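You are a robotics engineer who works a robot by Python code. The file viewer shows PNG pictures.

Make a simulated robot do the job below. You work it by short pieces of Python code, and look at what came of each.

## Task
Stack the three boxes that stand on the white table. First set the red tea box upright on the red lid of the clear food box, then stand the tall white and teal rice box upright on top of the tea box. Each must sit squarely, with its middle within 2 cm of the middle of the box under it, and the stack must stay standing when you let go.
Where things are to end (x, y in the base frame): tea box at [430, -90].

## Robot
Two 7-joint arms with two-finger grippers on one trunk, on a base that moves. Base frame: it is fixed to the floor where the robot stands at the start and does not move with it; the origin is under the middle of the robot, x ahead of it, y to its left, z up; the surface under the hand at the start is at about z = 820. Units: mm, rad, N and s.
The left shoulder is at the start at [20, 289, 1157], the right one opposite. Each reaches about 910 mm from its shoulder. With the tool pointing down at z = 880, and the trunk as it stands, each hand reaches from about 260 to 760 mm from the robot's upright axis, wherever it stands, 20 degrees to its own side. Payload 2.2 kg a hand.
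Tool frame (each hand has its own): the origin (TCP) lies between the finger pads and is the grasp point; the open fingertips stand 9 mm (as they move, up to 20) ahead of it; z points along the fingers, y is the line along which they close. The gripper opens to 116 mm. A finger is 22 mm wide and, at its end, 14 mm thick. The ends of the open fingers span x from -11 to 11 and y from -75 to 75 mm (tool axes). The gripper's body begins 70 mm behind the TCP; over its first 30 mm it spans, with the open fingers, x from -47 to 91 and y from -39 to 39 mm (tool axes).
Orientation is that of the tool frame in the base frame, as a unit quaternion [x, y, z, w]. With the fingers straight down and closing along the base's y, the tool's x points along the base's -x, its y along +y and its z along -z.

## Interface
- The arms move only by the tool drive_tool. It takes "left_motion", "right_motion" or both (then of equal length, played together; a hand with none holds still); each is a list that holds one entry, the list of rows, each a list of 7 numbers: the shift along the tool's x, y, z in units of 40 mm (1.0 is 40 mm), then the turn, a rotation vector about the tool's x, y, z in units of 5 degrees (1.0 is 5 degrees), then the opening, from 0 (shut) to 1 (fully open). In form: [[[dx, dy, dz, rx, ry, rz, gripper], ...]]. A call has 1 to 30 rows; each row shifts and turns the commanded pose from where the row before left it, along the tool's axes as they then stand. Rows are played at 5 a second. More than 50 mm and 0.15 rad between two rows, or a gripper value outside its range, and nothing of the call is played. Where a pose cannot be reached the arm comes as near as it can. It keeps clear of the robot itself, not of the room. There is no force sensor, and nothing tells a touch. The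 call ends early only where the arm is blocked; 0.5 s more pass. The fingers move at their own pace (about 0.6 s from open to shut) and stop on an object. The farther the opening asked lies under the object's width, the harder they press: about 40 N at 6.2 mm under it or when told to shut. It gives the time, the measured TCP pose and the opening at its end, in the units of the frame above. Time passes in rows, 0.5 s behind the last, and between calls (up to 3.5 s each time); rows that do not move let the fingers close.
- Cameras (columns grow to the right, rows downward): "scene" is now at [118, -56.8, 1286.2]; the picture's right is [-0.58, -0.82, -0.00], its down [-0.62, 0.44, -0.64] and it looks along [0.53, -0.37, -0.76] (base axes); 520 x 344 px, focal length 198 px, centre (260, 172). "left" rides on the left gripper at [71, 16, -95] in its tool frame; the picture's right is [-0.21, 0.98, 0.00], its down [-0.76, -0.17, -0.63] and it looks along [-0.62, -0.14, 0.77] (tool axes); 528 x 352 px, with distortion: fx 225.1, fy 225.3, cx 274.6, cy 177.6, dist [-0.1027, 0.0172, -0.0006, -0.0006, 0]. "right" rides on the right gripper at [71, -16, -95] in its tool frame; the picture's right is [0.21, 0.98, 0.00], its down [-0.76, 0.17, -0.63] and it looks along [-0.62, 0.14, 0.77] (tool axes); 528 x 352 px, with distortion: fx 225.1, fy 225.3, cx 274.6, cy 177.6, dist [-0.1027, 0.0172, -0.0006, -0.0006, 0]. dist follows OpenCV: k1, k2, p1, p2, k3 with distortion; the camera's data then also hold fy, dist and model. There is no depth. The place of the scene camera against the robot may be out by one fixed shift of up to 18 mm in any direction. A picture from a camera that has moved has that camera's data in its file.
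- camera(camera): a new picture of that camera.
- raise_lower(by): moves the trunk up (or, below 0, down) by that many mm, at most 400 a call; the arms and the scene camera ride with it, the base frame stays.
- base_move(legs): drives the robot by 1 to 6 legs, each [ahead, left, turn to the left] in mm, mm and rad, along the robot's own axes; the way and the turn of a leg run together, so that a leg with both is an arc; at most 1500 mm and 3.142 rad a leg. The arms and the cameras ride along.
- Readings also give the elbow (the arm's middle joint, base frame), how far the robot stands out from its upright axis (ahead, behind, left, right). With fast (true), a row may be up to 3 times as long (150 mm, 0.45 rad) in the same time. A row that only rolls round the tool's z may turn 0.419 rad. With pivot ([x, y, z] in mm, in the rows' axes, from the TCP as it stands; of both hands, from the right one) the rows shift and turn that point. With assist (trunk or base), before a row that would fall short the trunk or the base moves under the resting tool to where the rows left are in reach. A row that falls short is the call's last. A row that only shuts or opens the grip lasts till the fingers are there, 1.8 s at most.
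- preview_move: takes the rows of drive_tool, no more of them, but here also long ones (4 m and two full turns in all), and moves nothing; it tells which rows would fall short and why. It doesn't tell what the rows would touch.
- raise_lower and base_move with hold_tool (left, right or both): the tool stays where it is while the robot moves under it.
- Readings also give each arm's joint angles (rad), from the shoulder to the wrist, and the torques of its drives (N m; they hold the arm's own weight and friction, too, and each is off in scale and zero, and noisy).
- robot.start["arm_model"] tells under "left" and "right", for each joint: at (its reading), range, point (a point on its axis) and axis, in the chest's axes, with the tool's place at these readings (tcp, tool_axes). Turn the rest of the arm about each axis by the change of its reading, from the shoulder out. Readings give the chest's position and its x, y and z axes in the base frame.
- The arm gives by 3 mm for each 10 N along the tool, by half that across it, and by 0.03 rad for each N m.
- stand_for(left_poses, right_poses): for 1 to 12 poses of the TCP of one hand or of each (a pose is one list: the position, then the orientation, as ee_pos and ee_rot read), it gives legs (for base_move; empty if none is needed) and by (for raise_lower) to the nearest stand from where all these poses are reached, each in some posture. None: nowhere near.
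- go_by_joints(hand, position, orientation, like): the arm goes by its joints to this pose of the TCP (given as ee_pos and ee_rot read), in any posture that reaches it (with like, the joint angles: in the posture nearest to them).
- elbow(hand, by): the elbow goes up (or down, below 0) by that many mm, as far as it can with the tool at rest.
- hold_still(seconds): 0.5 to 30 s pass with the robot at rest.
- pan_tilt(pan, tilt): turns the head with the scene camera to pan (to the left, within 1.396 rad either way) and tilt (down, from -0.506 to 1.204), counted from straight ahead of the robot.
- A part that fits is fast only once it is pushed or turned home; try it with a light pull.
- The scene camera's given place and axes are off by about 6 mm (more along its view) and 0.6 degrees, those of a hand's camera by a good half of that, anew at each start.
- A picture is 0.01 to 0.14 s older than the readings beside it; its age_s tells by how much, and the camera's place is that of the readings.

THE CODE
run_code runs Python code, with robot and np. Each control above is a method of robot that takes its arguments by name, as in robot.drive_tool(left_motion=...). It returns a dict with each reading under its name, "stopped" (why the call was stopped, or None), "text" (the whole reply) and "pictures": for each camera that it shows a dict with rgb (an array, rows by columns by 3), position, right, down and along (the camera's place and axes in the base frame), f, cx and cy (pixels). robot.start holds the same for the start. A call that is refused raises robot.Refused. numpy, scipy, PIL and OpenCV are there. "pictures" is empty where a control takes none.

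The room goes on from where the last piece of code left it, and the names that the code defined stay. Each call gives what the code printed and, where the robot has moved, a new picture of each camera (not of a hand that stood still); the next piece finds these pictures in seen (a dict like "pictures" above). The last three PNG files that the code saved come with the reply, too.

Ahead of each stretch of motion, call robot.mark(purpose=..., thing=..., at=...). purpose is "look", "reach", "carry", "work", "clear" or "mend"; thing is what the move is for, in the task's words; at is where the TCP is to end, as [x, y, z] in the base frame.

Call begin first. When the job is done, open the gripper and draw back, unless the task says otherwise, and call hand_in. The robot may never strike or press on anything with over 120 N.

Request:
begin()

```text
The code runs in /workdir/runs/start0.
t: 0.0
left_ee_pos: [474.0, 11.6, 1206.3]
left_ee_rot: [0.001, 1.0, 0.0, -0.001]
left_width: 114.4
left_joint angles: [2.691, -0.173, 0.592, 1.344, -0.119, -1.33, 0.632]
left_joint torques: [17.25, 8.06, 0.31, -7.7, -0.03, 0.08, 0.0]
left_elbow: [198.1, 209.8, 1464.2]
right_ee_pos: [371.6, -297.0, 1196.7]
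right_ee_rot: [-0.001, 1.0, 0.0, 0.0]
right_width: 114.4
right_joint angles: [2.967, 0.646, 0.548, 2.012, -0.654, -1.379, 0.702]
right_joint torques: [9.59, -5.7, 5.73, -7.2, 0.14, 0.0, 0.06]
right_elbow: [98.1, -494.3, 1449.2]
trunk travel left (down, up): [-300.0, 190.0]
robot x, y, heading: [-2.2, -1.3, -0.003]
stands out: [528.0, 274.0, 352.0, 580.0]
chest position: [3.8, -2.2, 1156.1]
chest axes: [[1.0, 0.0, -0.0031], [0.0, 1.0, 0.0024], [0.0031, -0.0024, 1.0]]
head pan, tilt: [-0.618, 0.866]
at 0 s; pictures: scene, right, left
```

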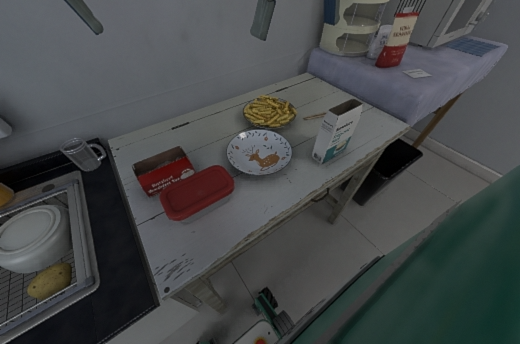

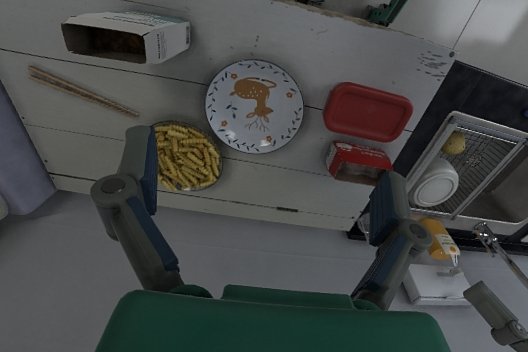

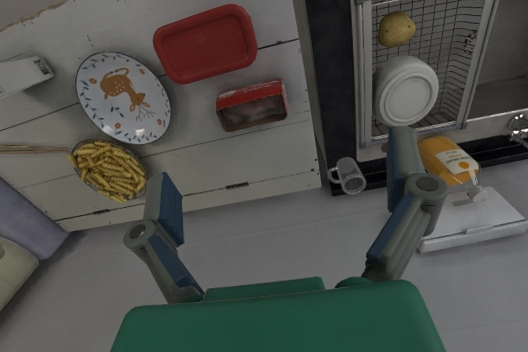

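```python
import numpy as np, cv2, json
from PIL import Image
S=robot.start
print(S.keys())
for k,v in S['pictures'].items():
    print(k,{a:(b if a!='rgb' else b.shape) for a,b in v.items()})
def save(p,name,box=None,sc=3,gain=1.0):
    im=p['rgb']
    if box: im=im[box[1]:box[3],box[0]:box[2]]
    im=np.clip(im.astype(float)*gain,0,255).astype(np.uint8)
    im=cv2.resize(im,None,fx=sc,fy=sc,interpolation=cv2.INTER_CUBIC)
    Image.fromarray(im).save(name)
for k in ['scene','left','right']:
    save(S['pictures'][k],k+'0.png',gain=1.5)
print(S['arm_model'])
```

```text
dict_keys(['stopped', 'text', 't', 'left_ee_pos', 'left_ee_rot', 'left_width', 'left_joint angles', 'left_joint torques', 'left_elbow', 'right_ee_pos', 'right_ee_rot', 'right_width', 'right_joint angles', 'right_joint torques', 'right_elbow', 'trunk travel left (down, up)', 'robot x, y, heading', 'stands out', 'chest position', 'chest axes', 'head pan, tilt', 'pictures', 'arm_model'])
scene {'position': array([ 118. ,  -56.8, 1286.2]), 'right': array([-5.790e-01, -8.154e-01, -1.000e-04]), 'down': array([-0.6231,  0.4425, -0.6449]), 'along': array([ 0.5259, -0.3733, -0.7643]), 'f': 198.0, 'cx': 260.0, 'cy': 172.0, 'age_s': 0.029, 'rgb': (344, 520, 3)}
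right {'position': array([ 300. , -311.3, 1293.1]), 'right': array([-0.2132,  0.977 ,  0.0021]), 'down': array([0.7578, 0.164 , 0.6315]), 'along': array([ 0.6167,  0.1362, -0.7753]), 'f': 225.1, 'cx': 274.6, 'cy': 177.6, 'fy': 225.3, 'dist': array([-0.1027,  0.0172, -0.0006, -0.0006,  0.    ]), 'model': 'radial', 'age_s': 0.048, 'rgb': (352, 528, 3)}
left {'position': array([ 403.2,   25.2, 1301.1]), 'right': array([2.136e-01, 9.769e-01, 5.000e-04]), 'down': array([ 0.7572, -0.1659,  0.6318]), 'along': array([ 0.6173, -0.1346, -0.7752]), 'f': 225.1, 'cx': 274.6, 'cy': 177.6, 'fy': 225.3, 'dist': array([-0.1027,  0.0172, -0.0006, -0.0006,  0.    ]), 'model': 'radial', 'age_s': 0.04, 'rgb': (352, 528, 3)}
{'left': {'at': [2.69112, -0.17191, 0.59254, 1.34443, -0.11921, -1.32942, 0.63268], 'range': [[-1.15192, 2.96706], [-0.40143, 2.56563], [-2.56563, 2.56563], [0.03491, 2.51327], [-2.86234, 2.86234], [-2.00713, 2.00713], [-3.00197, 3.00197]], 'point': [[16.4, 218.4, 0.6], [16.4, 291.3, 0.4], [62.9, 272.8, 97.5], [193.6, 212.5, 310.0], [286.0, 149.4, 315.2], [465.1, 18.0, 261.9], [465.4, 17.8, 206.9]], 'axis': [[0.0, -1.0, 0.0024], [-0.9016, 0.001, 0.4326], [-0.4262, 0.1691, -0.8887], [0.5649, 0.8171, -0.1155], [-0.7842, 0.5751, 0.233], [-0.5914, -0.8064, -0.0002], [-0.0052, 0.0036, 1.0]], 'slides': [False, False, False, False, False, False, False], 'tcp': [466.2, 17.3, 54.3], 'tool_axes': [[-1.0, 0.0001, -0.0052], [0.0001, 1.0, -0.0036], [0.0052, -0.0036, -1.0]]}, 'right': {'at': [2.96654, 0.64507, 0.54873, 2.01149, -0.65502, -1.37829, 0.70197], 'range': [[-1.15192, 2.96706], [-0.40143, 2.56563], [-2.56563, 2.56563], [0.03491, 2.51327], [-2.86234, 2.86234], [-2.00713, 2.00713], [-3.00197, 3.00197]], 'point': [[16.4, -212.9, 1.6], [16.4, -285.9, 1.8], [31.3, -351.3, 87.9], [94.1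, -491.0, 293.9], [190.6, -434.3, 298.0], [362.0, -289.7, 254.6], [362.3, -289.9, 199.6]], 'axis': [[0.0, -1.0, 0.0024], [0.9853, -0.0004, -0.171], [0.1366, -0.5994, 0.7887], [-0.4261, 0.6832, 0.593], [0.7505, 0.633, -0.1899], [0.6456, -0.7636, 0.0064], [0.0052, -0.004, -1.0]], 'slides': [False, False, False, False, False, False, False], 'tcp': [363.1, -290.5, 47.0], 'tool_axes': [[-1.0, 0.0001, -0.0052], [0.0001, 1.0, -0.004], [0.0052, -0.004, -1.0]]}}
at 0 s; pictures: scene0.png, left0.png, right0.png
```

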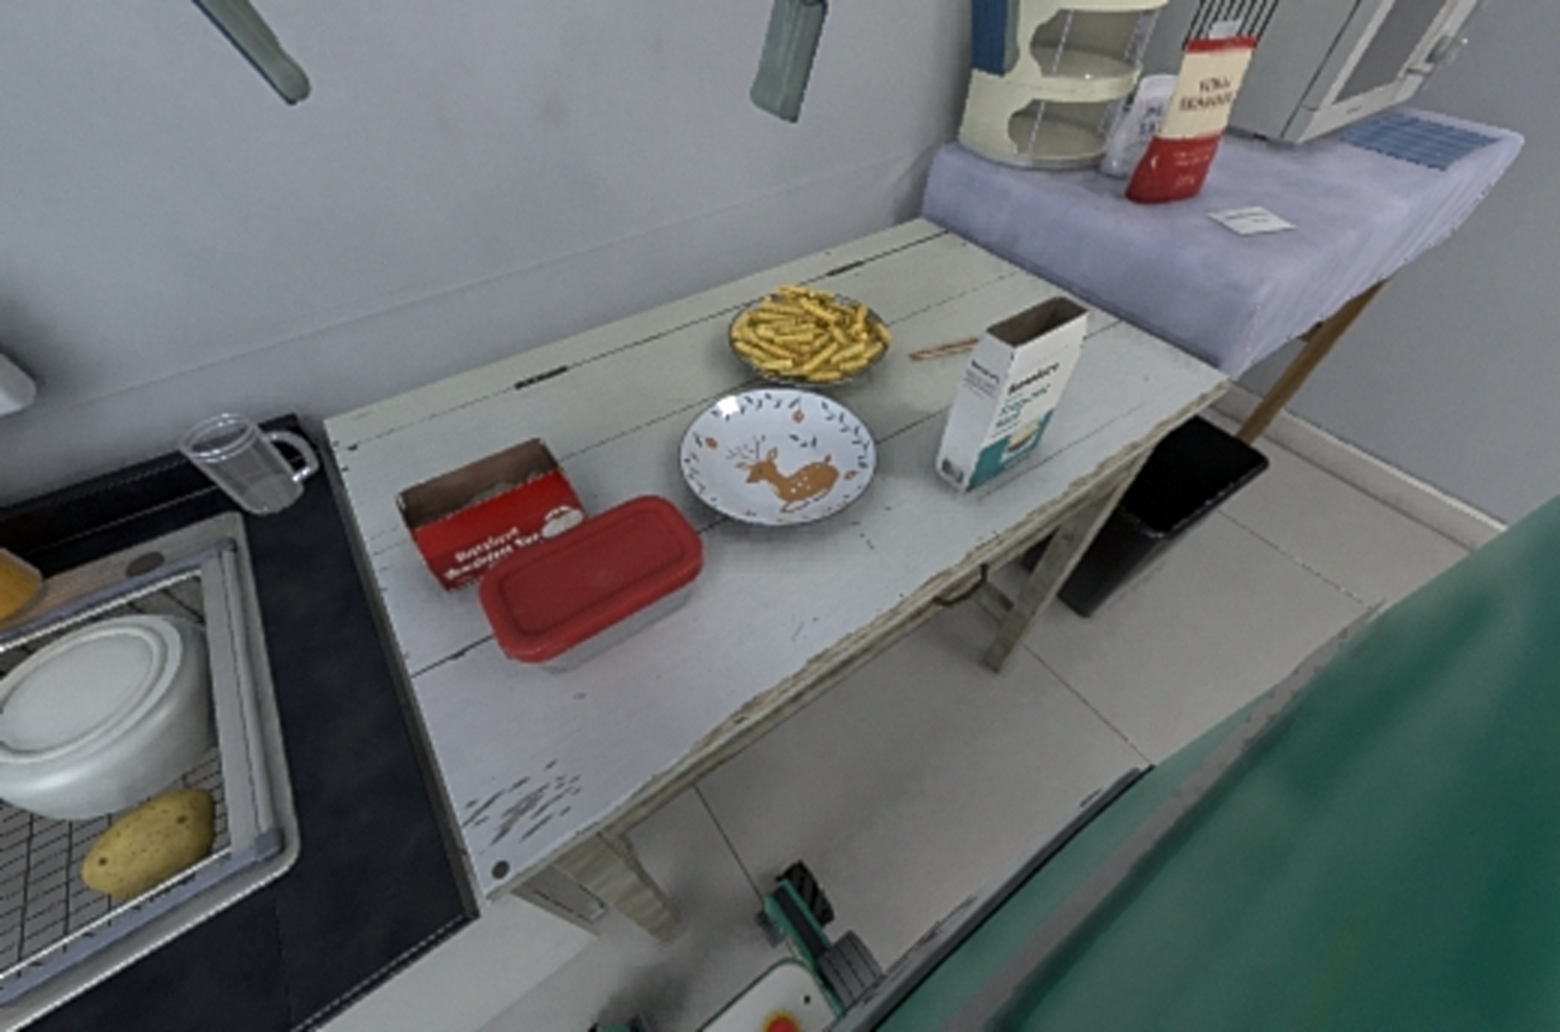

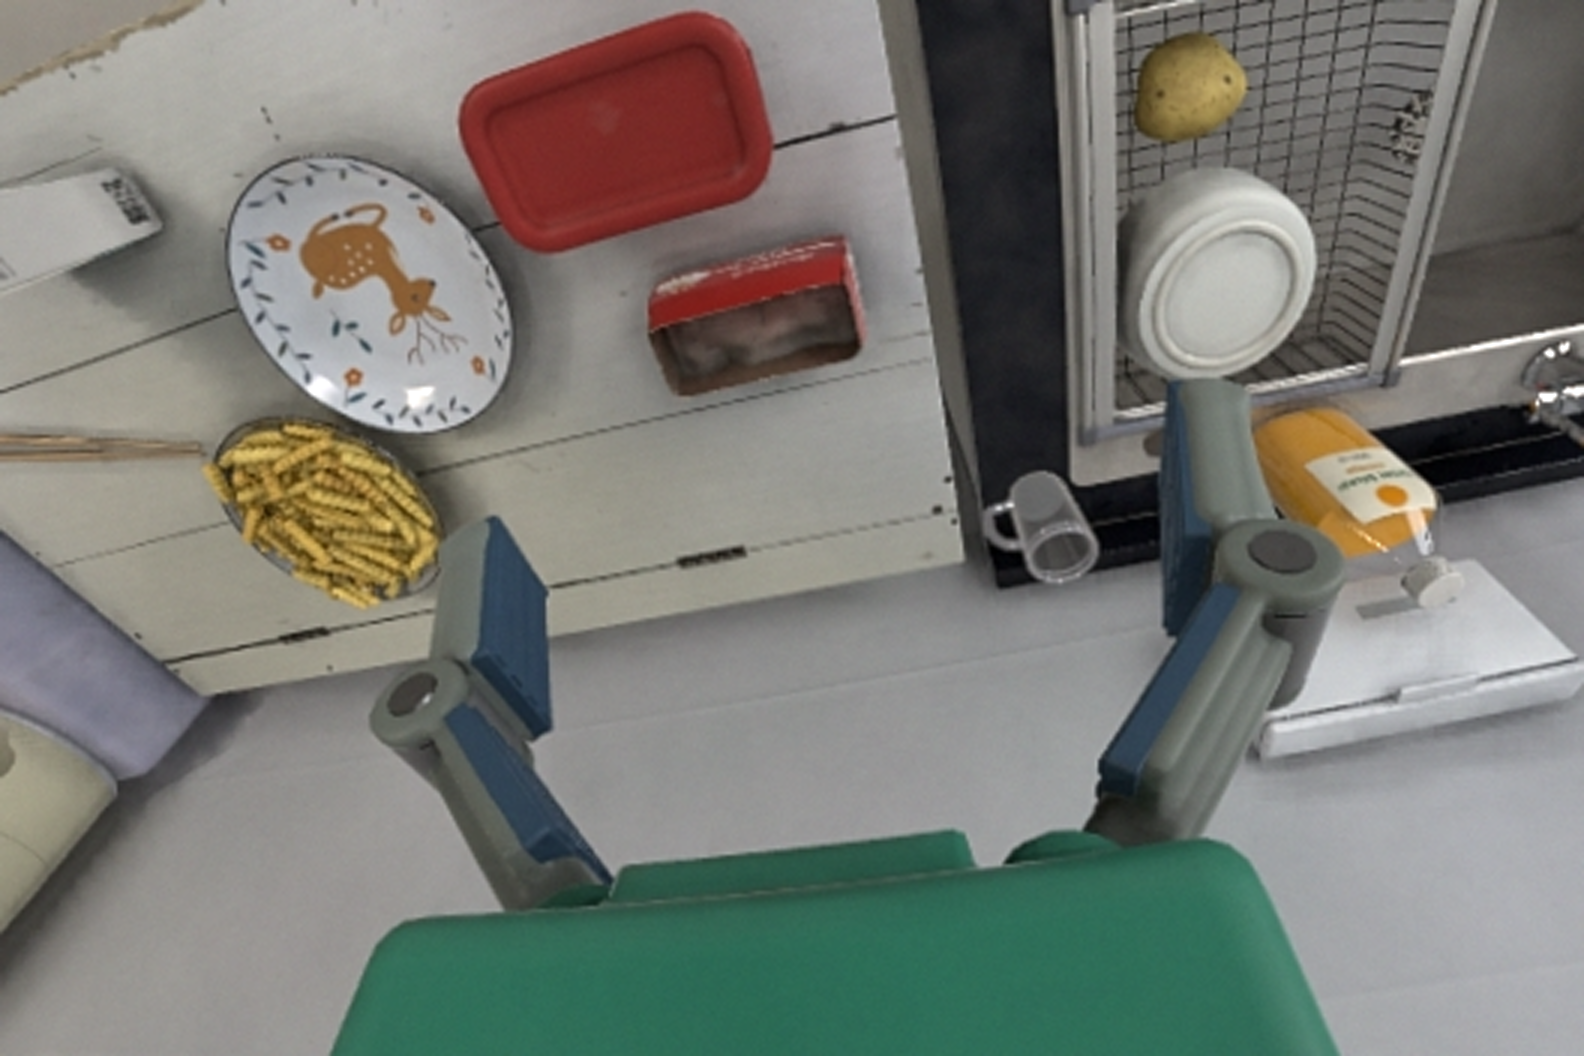

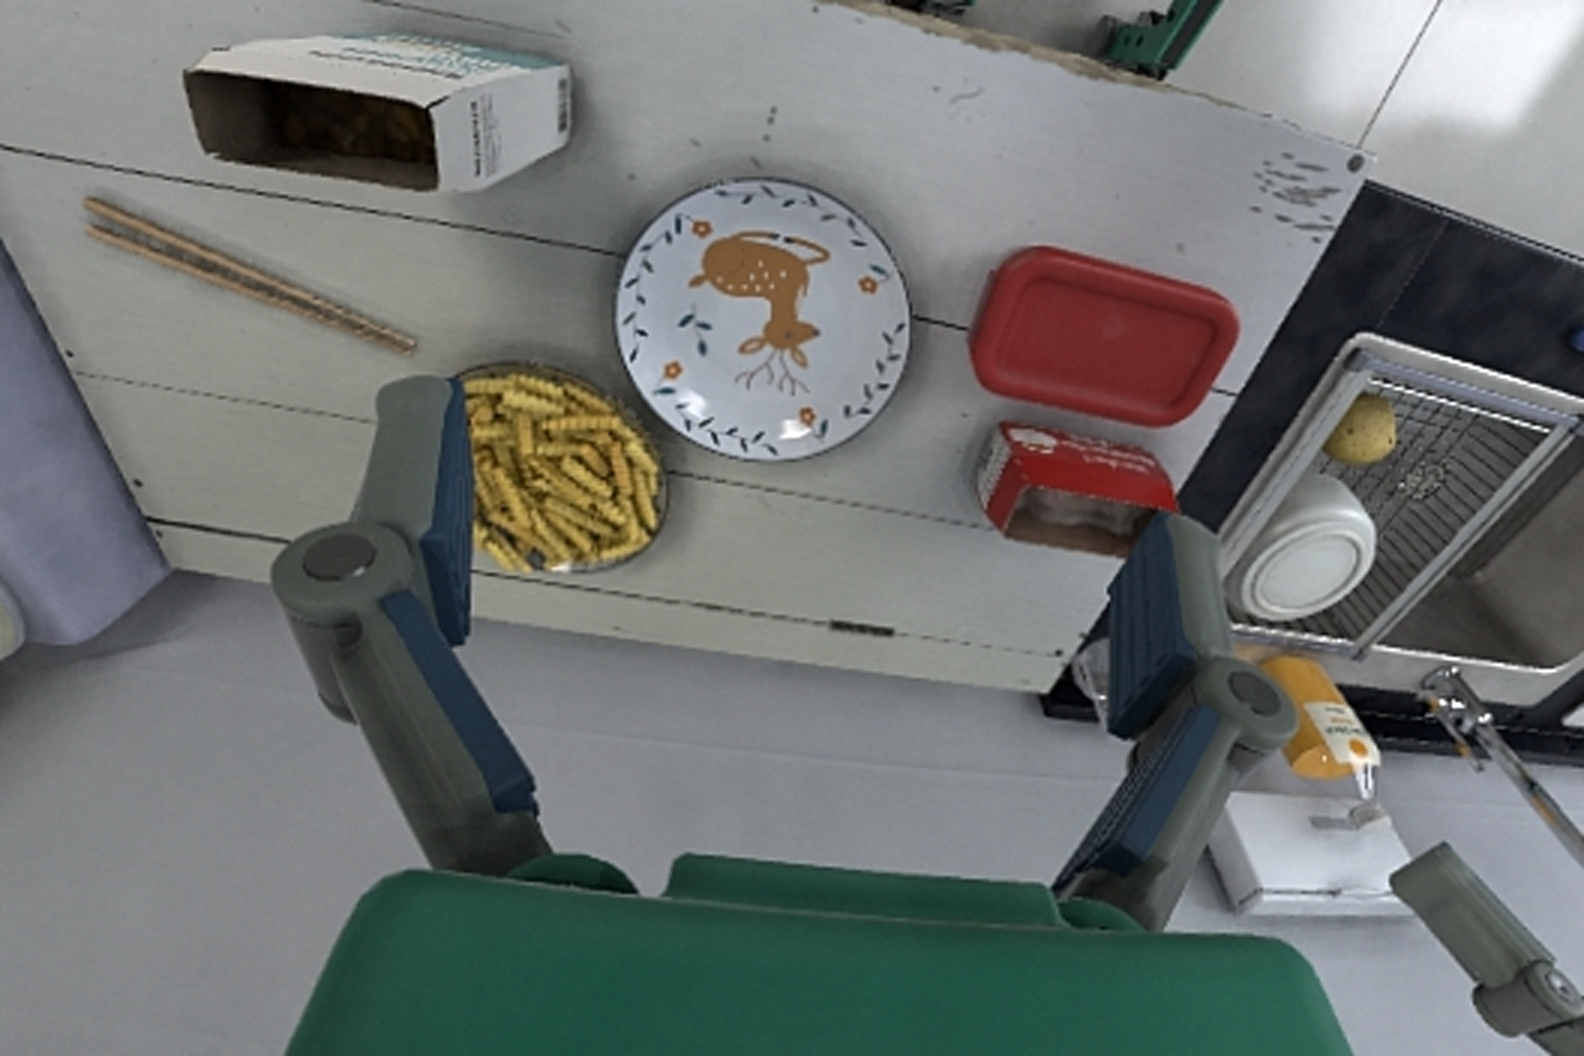

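```python
def crop(p,box,sc=8,gain=1.6,grid=10):
    im=p['rgb'][box[1]:box[3],box[0]:box[2]]
    im=np.clip(im.astype(float)*gain,0,255).astype(np.uint8)
    im=cv2.resize(im,None,fx=sc,fy=sc,interpolation=cv2.INTER_CUBIC).copy()
    for x in range((box[0]//grid+1)*grid,box[2],grid):
        X=int((x-box[0]+0.5)*sc)
        cv2.line(im,(X,0),(X,8),(255,255,0),1); cv2.putText(im,str(x),(X-12,22),cv2.FONT_HERSHEY_SIMPLEX,0.4,(255,255,0),1)
        for y in range((box[1]//grid+1)*grid,box[3],grid):
            Y=int((y-box[1]+0.5)*sc); cv2.circle(im,(X,Y),1,(0,255,255),-1)
    for y in range((box[1]//grid+1)*grid,box[3],grid):
        Y=int((y-box[1]+0.5)*sc)
        cv2.line(im,(0,Y),(8,Y),(255,255,0),1); cv2.putText(im,str(y),(10,Y+4),cv2.FONT_HERSHEY_SIMPLEX,0.4,(255,255,0),1)
    return im
P=S['pictures']
Image.fromarray(crop(P['scene'],(120,135,250,235),10)).save('a.png')
Image.fromarray(crop(P['left'],(140,0,305,140),8)).save('b.png')
Image.fromarray(crop(P['right'],(310,70,425,195),10)).save('c.png')
```

```text
at 0 s; pictures: a.png, b.png, c.png
```

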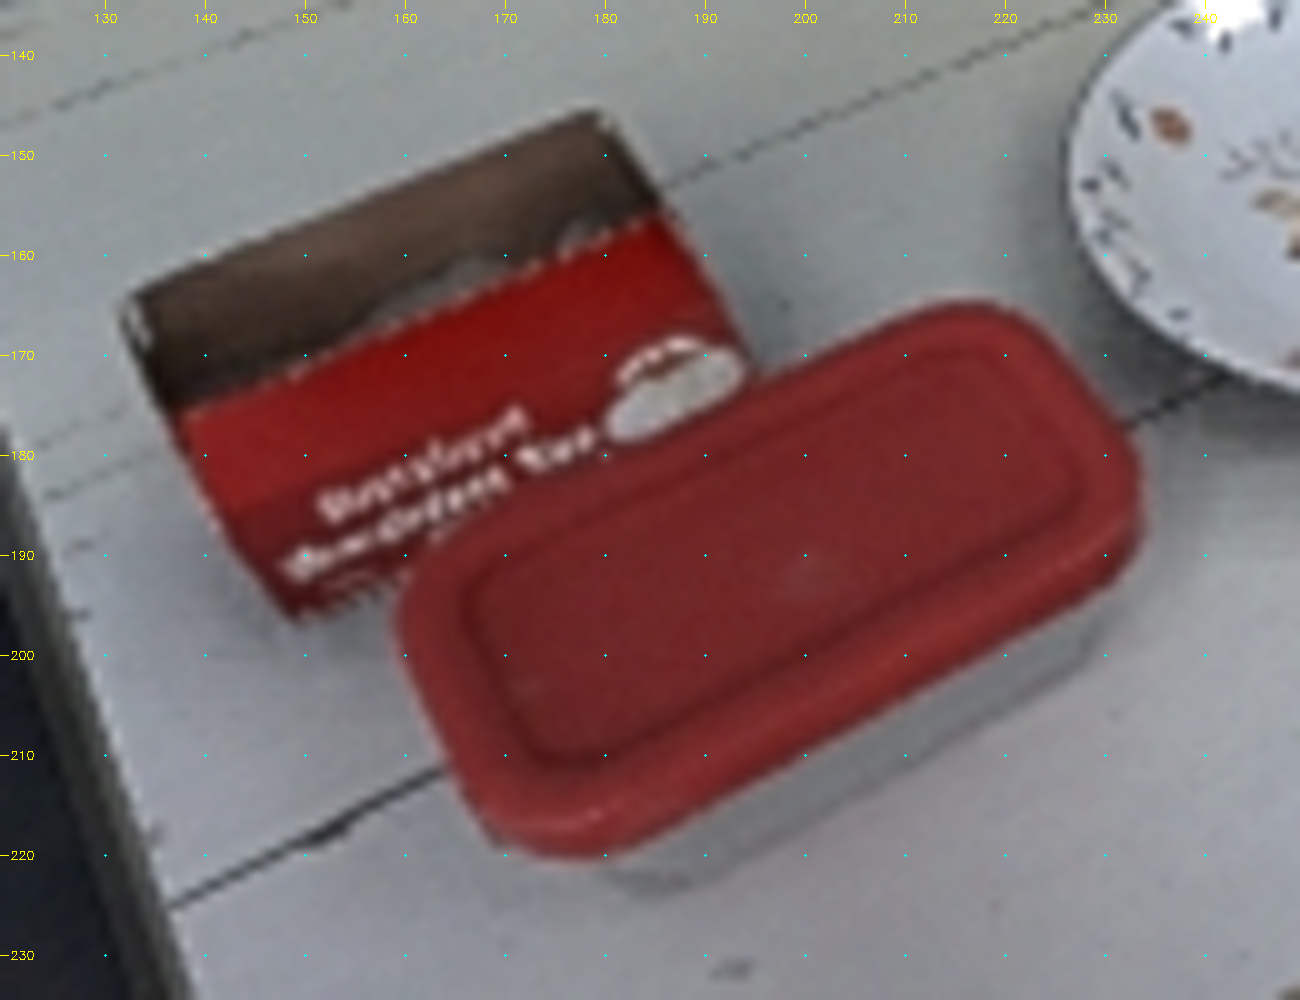

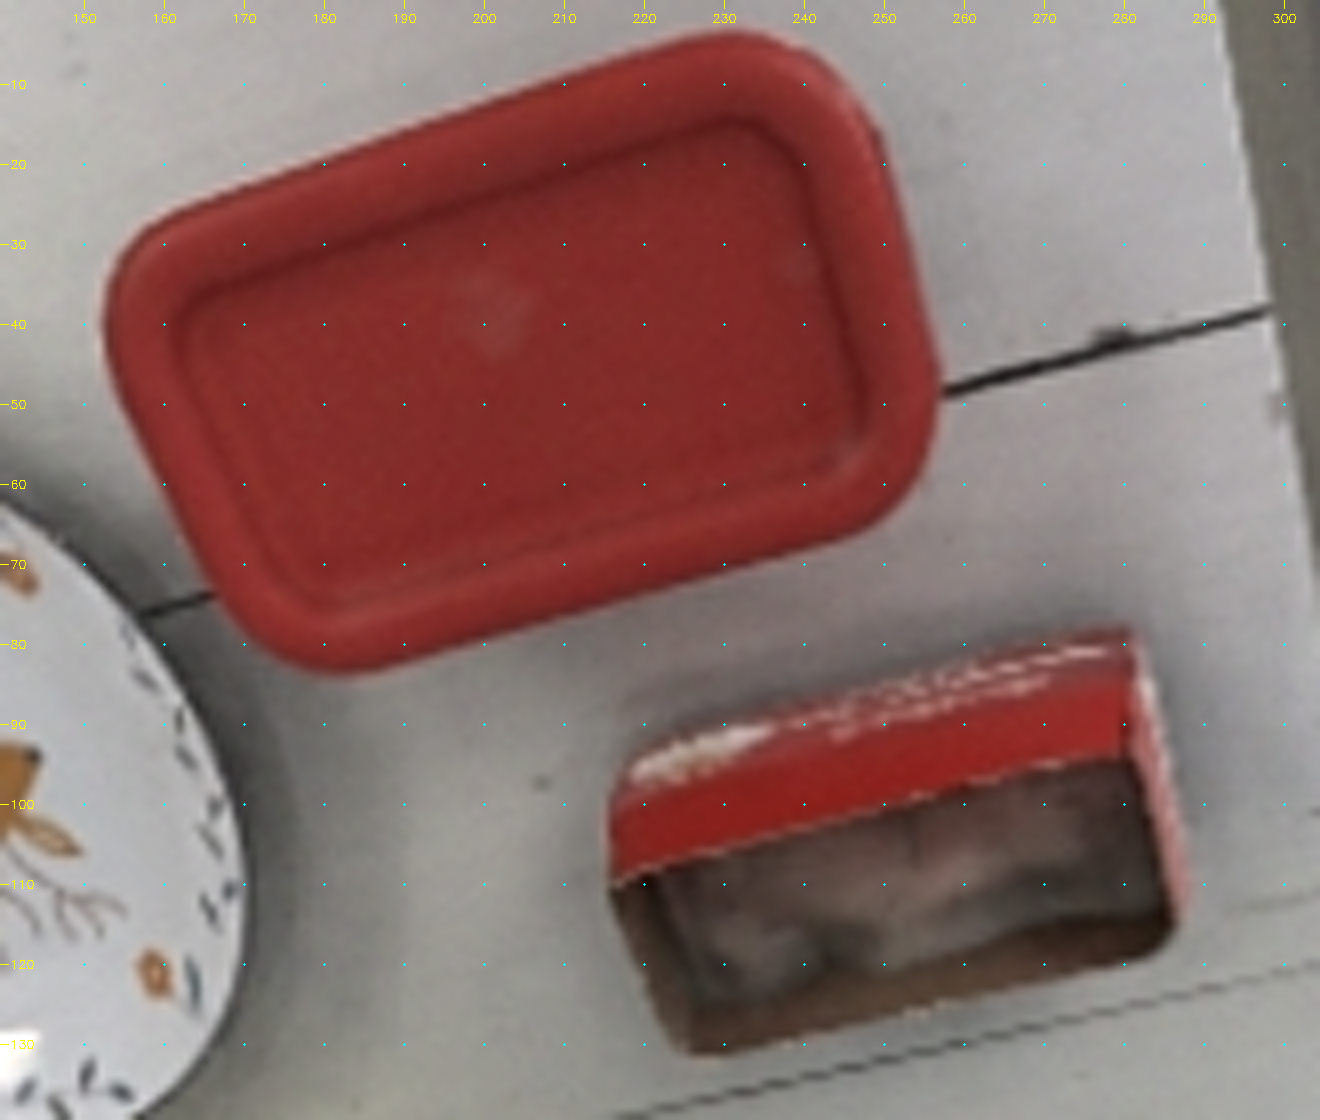

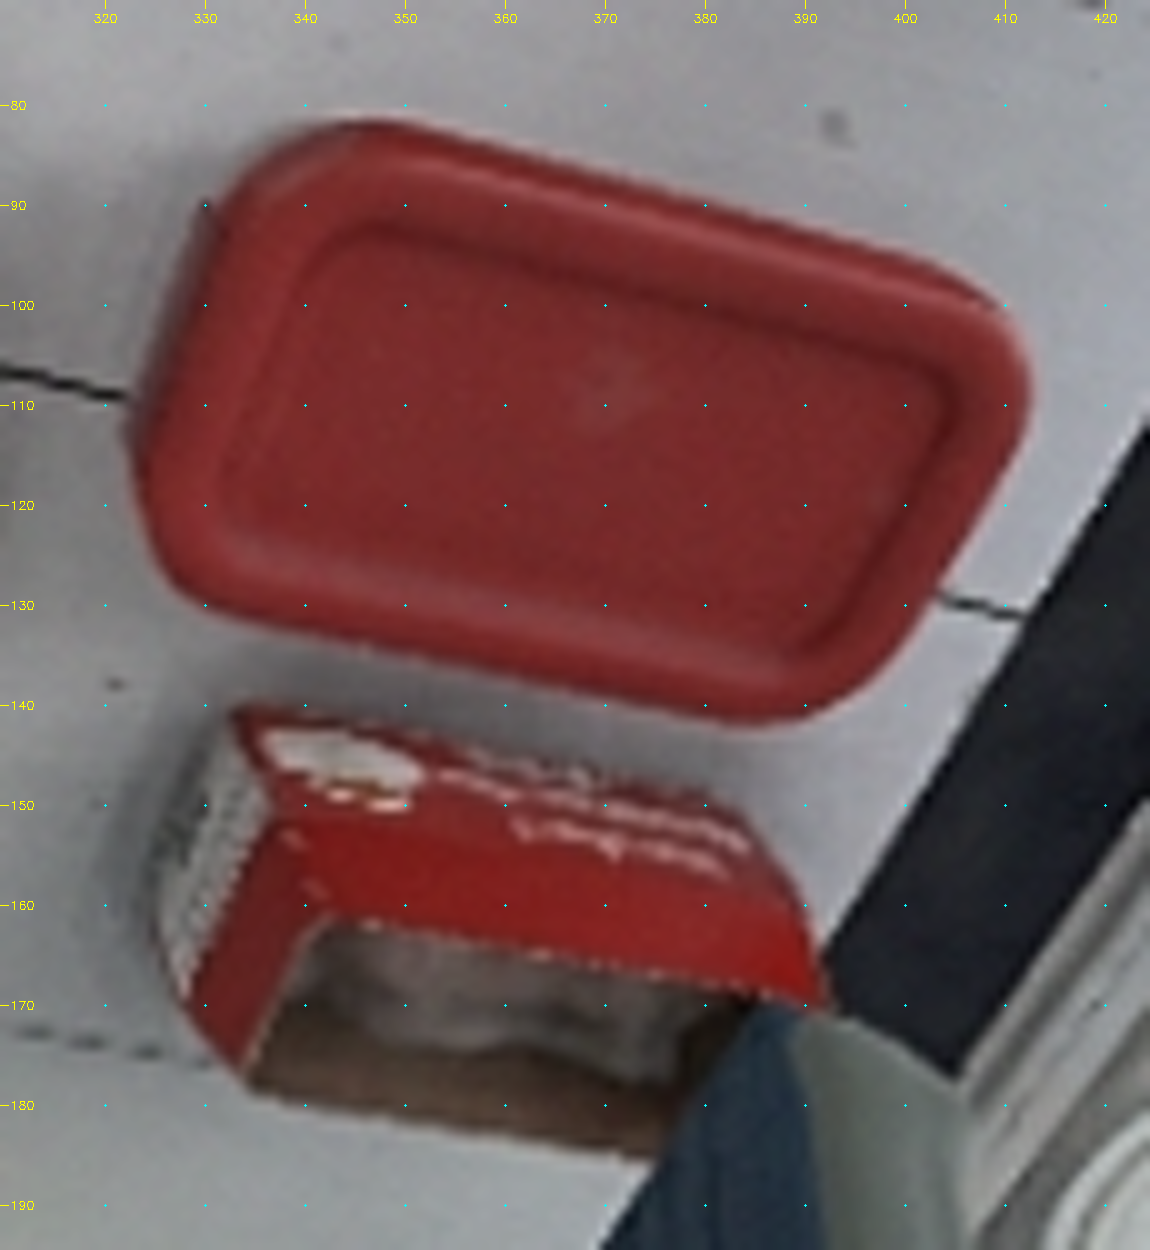

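```python
def ray(p,u,v):
    if 'dist' in p:
        K=np.array([[p['f'],0,p['cx']],[0,p['fy'],p['cy']],[0,0,1]])
        x,y=cv2.undistortPointsIter(np.array([[[u,v]]],float),K,np.array(p['dist']),None,None,(cv2.TERM_CRITERIA_COUNT|cv2.TERM_CRITERIA_EPS,50,1e-9))[0,0]
    else:
        x=(u-p['cx'])/p['f'];y=(v-p['cy'])/p['f']
    d=x*np.array(p['right'])+y*np.array(p['down'])+np.array(p['along'])
    return np.array(p['position'],float),d/np.linalg.norm(d)
def proj(p,X):
    X=np.atleast_2d(np.array(X,float))-np.array(p['position'])
    z=X@np.array(p['along']);x=X@np.array(p['right'])/z;y=X@np.array(p['down'])/z
    if 'dist' in p:
        k1,k2,p1,p2,k3=p['dist'];r2=x*x+y*y;g=1+k1*r2+k2*r2*r2+k3*r2**3
        x,y=x*g+2*p1*x*y+p2*(r2+2*x*x),y*g+p1*(r2+2*y*y)+2*p2*x*y
        return np.c_[p['f']*x+p['cx'],p['fy']*y+p['cy']]
    return np.c_[p['f']*x+p['cx'],p['f']*y+p['cy']]
def tri(obs):
    A=np.zeros((3,3));b=np.zeros(3)
    for p,u,v in obs:
        o,d=ray(p,u,v);M=np.eye(3)-np.outer(d,d);A+=M;b+=M@o
    X=np.linalg.solve(A,b)
    return np.round(X,1),[np.round(proj(p,X)[0]-[u,v],1).tolist() for p,u,v in obs]
def onz(p,u,v,z):
    o,d=ray(p,u,v);return np.round(o+d*(z-o[2])/d[2],1)
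s,l,r=P['scene'],P['left'],P['right']
print('tea top near-right',tri([(s,185.5,155.5),(l,215.8,110),(r,342,161)]),tri([(l,215.8,110),(r,342,161)]))
print('tea top near-left',tri([(s,137.3,176),(l,280.5,94),(r,392.5,170)]),tri([(l,280.5,94),(r,392.5,170)]))
print('tea top far-right',tri([(s,179.3,145.3),(l,225,131.5),(r,333.8,178.5)]),tri([(l,225,131.5),(r,333.8,178.5)]))
print('tea top far-left',tri([(s,132,164.5),(l,287,117.5)]))
print('tea bottom near-left',tri([(s,149,197),(l,281,77.8),(r,382.5,150)]))
print('tea bottom near-right',tri([(l,219,93),(r,332.5,140)]))
print('lid spot',tri([(s,200,191.5),(l,201,38.5),(r,370.5,108.5)]),tri([(l,201,38.5),(r,370.5,108.5)]))
print('table spot',tri([(l,207.3,97.3),(r,321,138)]))
Image.fromarray(crop(P['scene'],(295,85,380,175),12,gain=1.3)).save('a.png')
Image.fromarray(crop(P['left'],(0,40,70,110),12,gain=1.3)).save('b.png')
Image.fromarray(crop(P['right'],(50,0,205,75),9,gain=1.4)).save('c.png')
```

```text
tea top near-right (array([ 535.6, -113. ,  909.7]), [[1.1, 0.7], [0.1, -0.6], [0.3, 1.8]]) (array([ 535.7, -113.9,  906.4]), [[0.0, -1.1], [-0.5, 0.9]])
tea top near-left (array([532.4,   8.1, 911.9]), [[1.8, 0.9], [0.3, -0.5], [0.6, 2.0]]) (array([532.8,   7.8, 906.9]), [[0.1, -1.2], [-0.5, 0.8]])
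tea top far-right (array([ 582.1, -112.8,  910.6]), [[0.7, 1.0], [-0.4, 0.4], [0.5, 1.2]]) (array([ 582.9, -113. ,  906.2]), [[0.0, -0.3], [-0.1, 0.2]])
tea top far-left (array([574.6,  10.9, 920.6]), [[0.0, -0.0], [0.0, -0.0]])
tea bottom near-left (array([527.1,  13.5, 833.7]), [[2.1, 0.2], [1.0, -0.2], [0.7, 1.3]])
tea bottom near-right (array([ 528.7, -121.2,  830.4]), [[0.0, -0.5], [-0.2, 0.4]])
lid spot (array([420. , -98.4, 892.6]), [[1.3, 0.2], [0.5, -1.1], [0.1, 1.8]]) (array([419.4, -99.7, 890.7]), [[-0.1, -1.4], [-0.7, 0.9]])
table spot (array([ 531.3, -149.1,  828.7]), [[0.0, -0.8], [-0.4, 0.7]])
at 0 s; pictures: a.png, b.png, c.png
```

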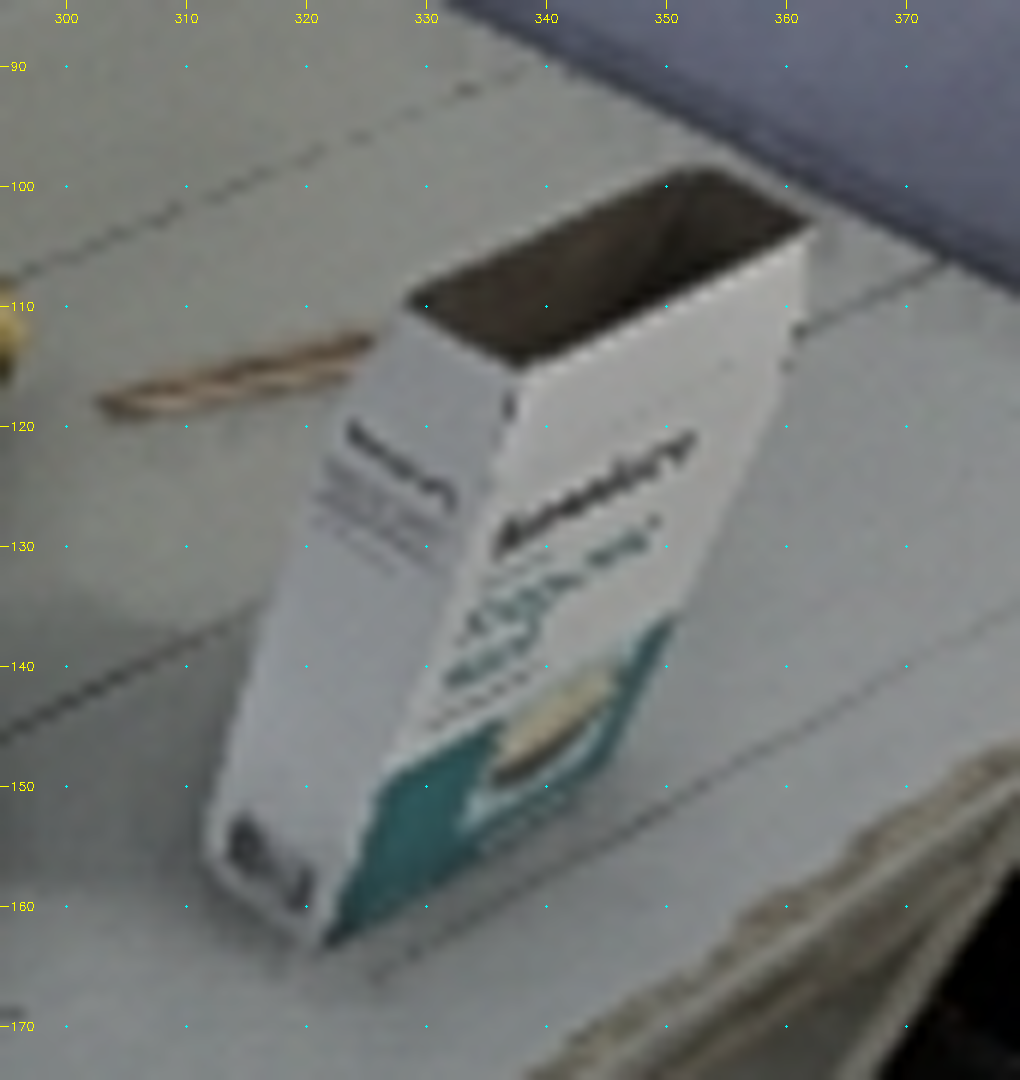

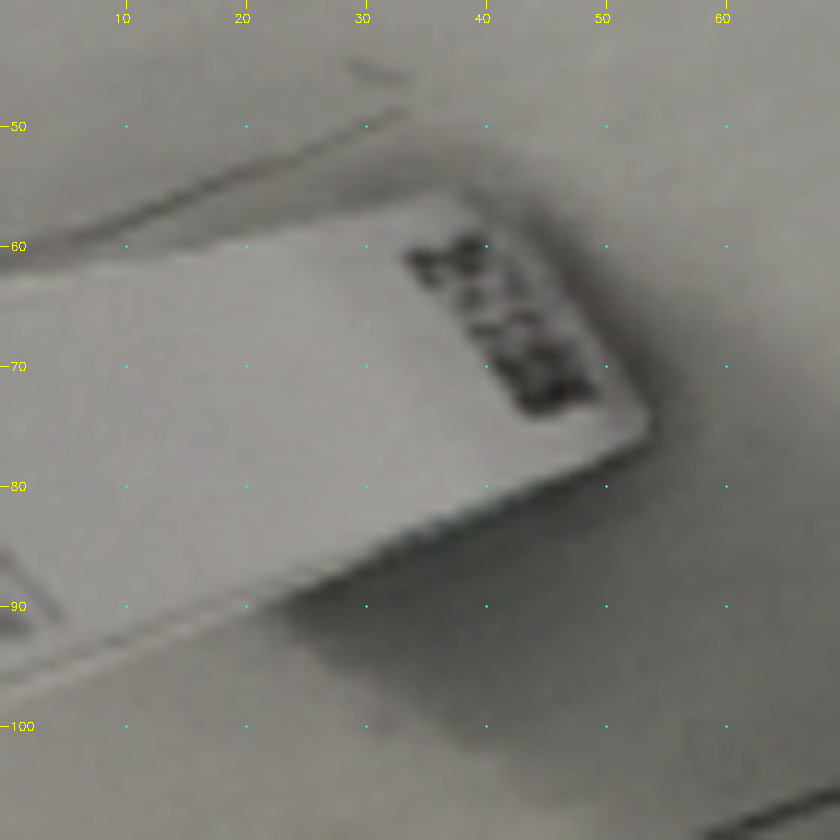

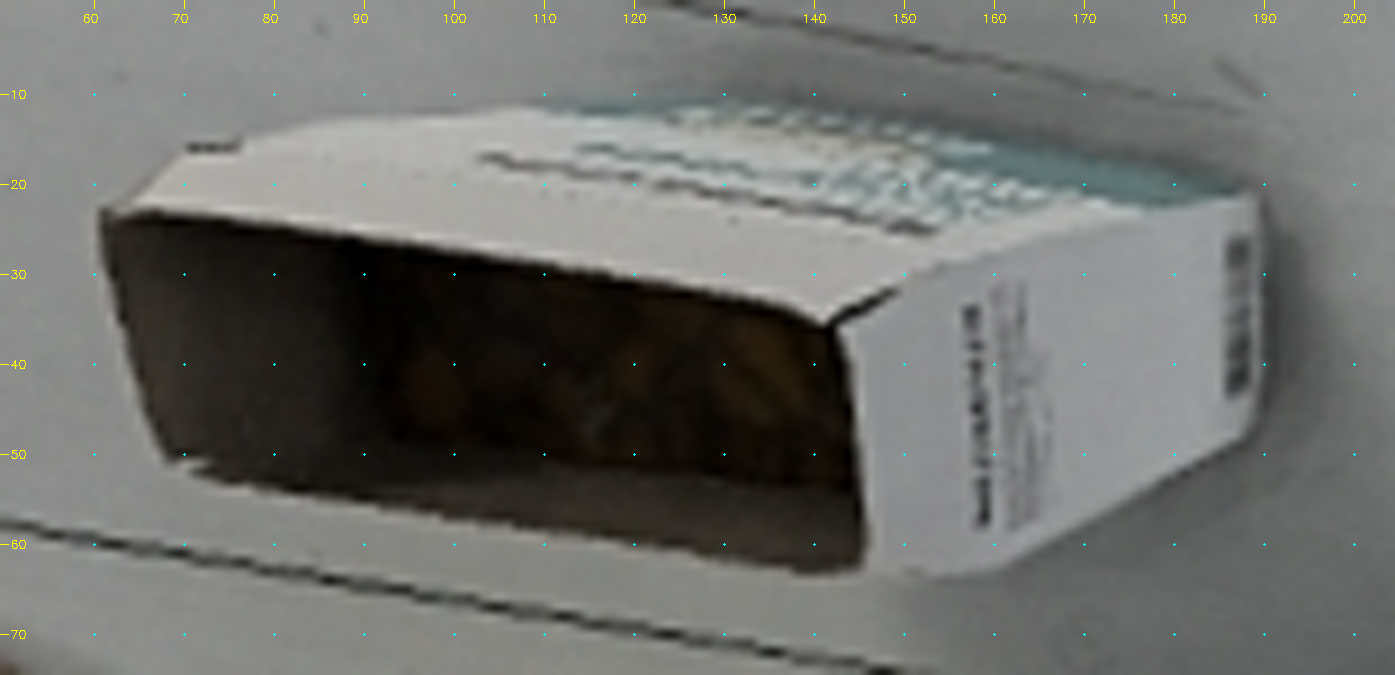

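```python
print('rice top near-left',tri([(s,337.8,115.3),(r,142,35.5)]))
print('rice top near-right',tri([(s,362,103),(r,61.5,23)]))
print('rice top far-left',tri([(s,328.3,109.5),(r,145.5,63)]))
print('rice top far-right',tri([(s,352.5,98),(r,68,51)]))
print('rice bot near-left',tri([(s,321,164),(r,189,20.5),(l,38,55.5)]),tri([(r,189,20.5),(l,38,55.5)]))
print('rice bot far-left',tri([(s,311.5,156),(r,189.5,46),(l,54.5,75)]),tri([(r,189.5,46),(l,54.5,75)]))
for z in (820,828):
    print(z,'rice bot near-right',onz(s,344.5,148.5,z),onz(s,321,164,z),onz(s,311.5,156,z))
Image.fromarray(crop(P['scene'],(100,60,330,310),6,gain=1.5)).save('a.png')
Image.fromarray(crop(P['left'],(40,0,330,240),5,gain=1.4)).save('b.png')
Image.fromarray(crop(P['right'],(170,0,470,240),5,gain=1.5)).save('c.png')
```

```text
rice top near-left (array([ 354.6, -457.5, 1001.4]), [[-1.4, -0.1], [-1.9, -2.7]])
rice top near-right (array([ 355.7, -555.6, 1000.1]), [[-1.4, 0.1], [-2.9, -2.9]])
rice top far-left (array([ 384.5, -455.2, 1003.4]), [[-1.4, -0.2], [-1.9, -2.7]])
rice top far-right (array([ 386.9, -556.6, 1000.1]), [[-1.3, 0.0], [-2.3, -2.3]])
rice bot near-left (array([ 353.8, -457.6,  827.9]), [[-0.6, -1.1], [-2.1, 0.8], [0.7, -3.4]]) (array([ 355.3, -452.5,  837.4]), [[-0.9, 2.6], [-0.8, -2.5]])
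rice bot far-left (array([ 396.3, -456.5,  826.6]), [[-1.1, -0.5], [-2.1, 0.5], [-0.2, -2.6]]) (array([ 397.4, -452.2,  832.4]), [[-0.8, 2.1], [-0.4, -1.9]])
820 rice bot near-right [ 357.1 -581.3  820. ] [ 353.3 -462.5  820. ] [ 396.6 -463.4  820. ]
828 rice bot near-right [ 353.  -572.3  828. ] [ 349.3 -455.5  828. ] [ 391.8 -456.4  828. ]
at 0 s; pictures: a.png, b.png, c.png
```

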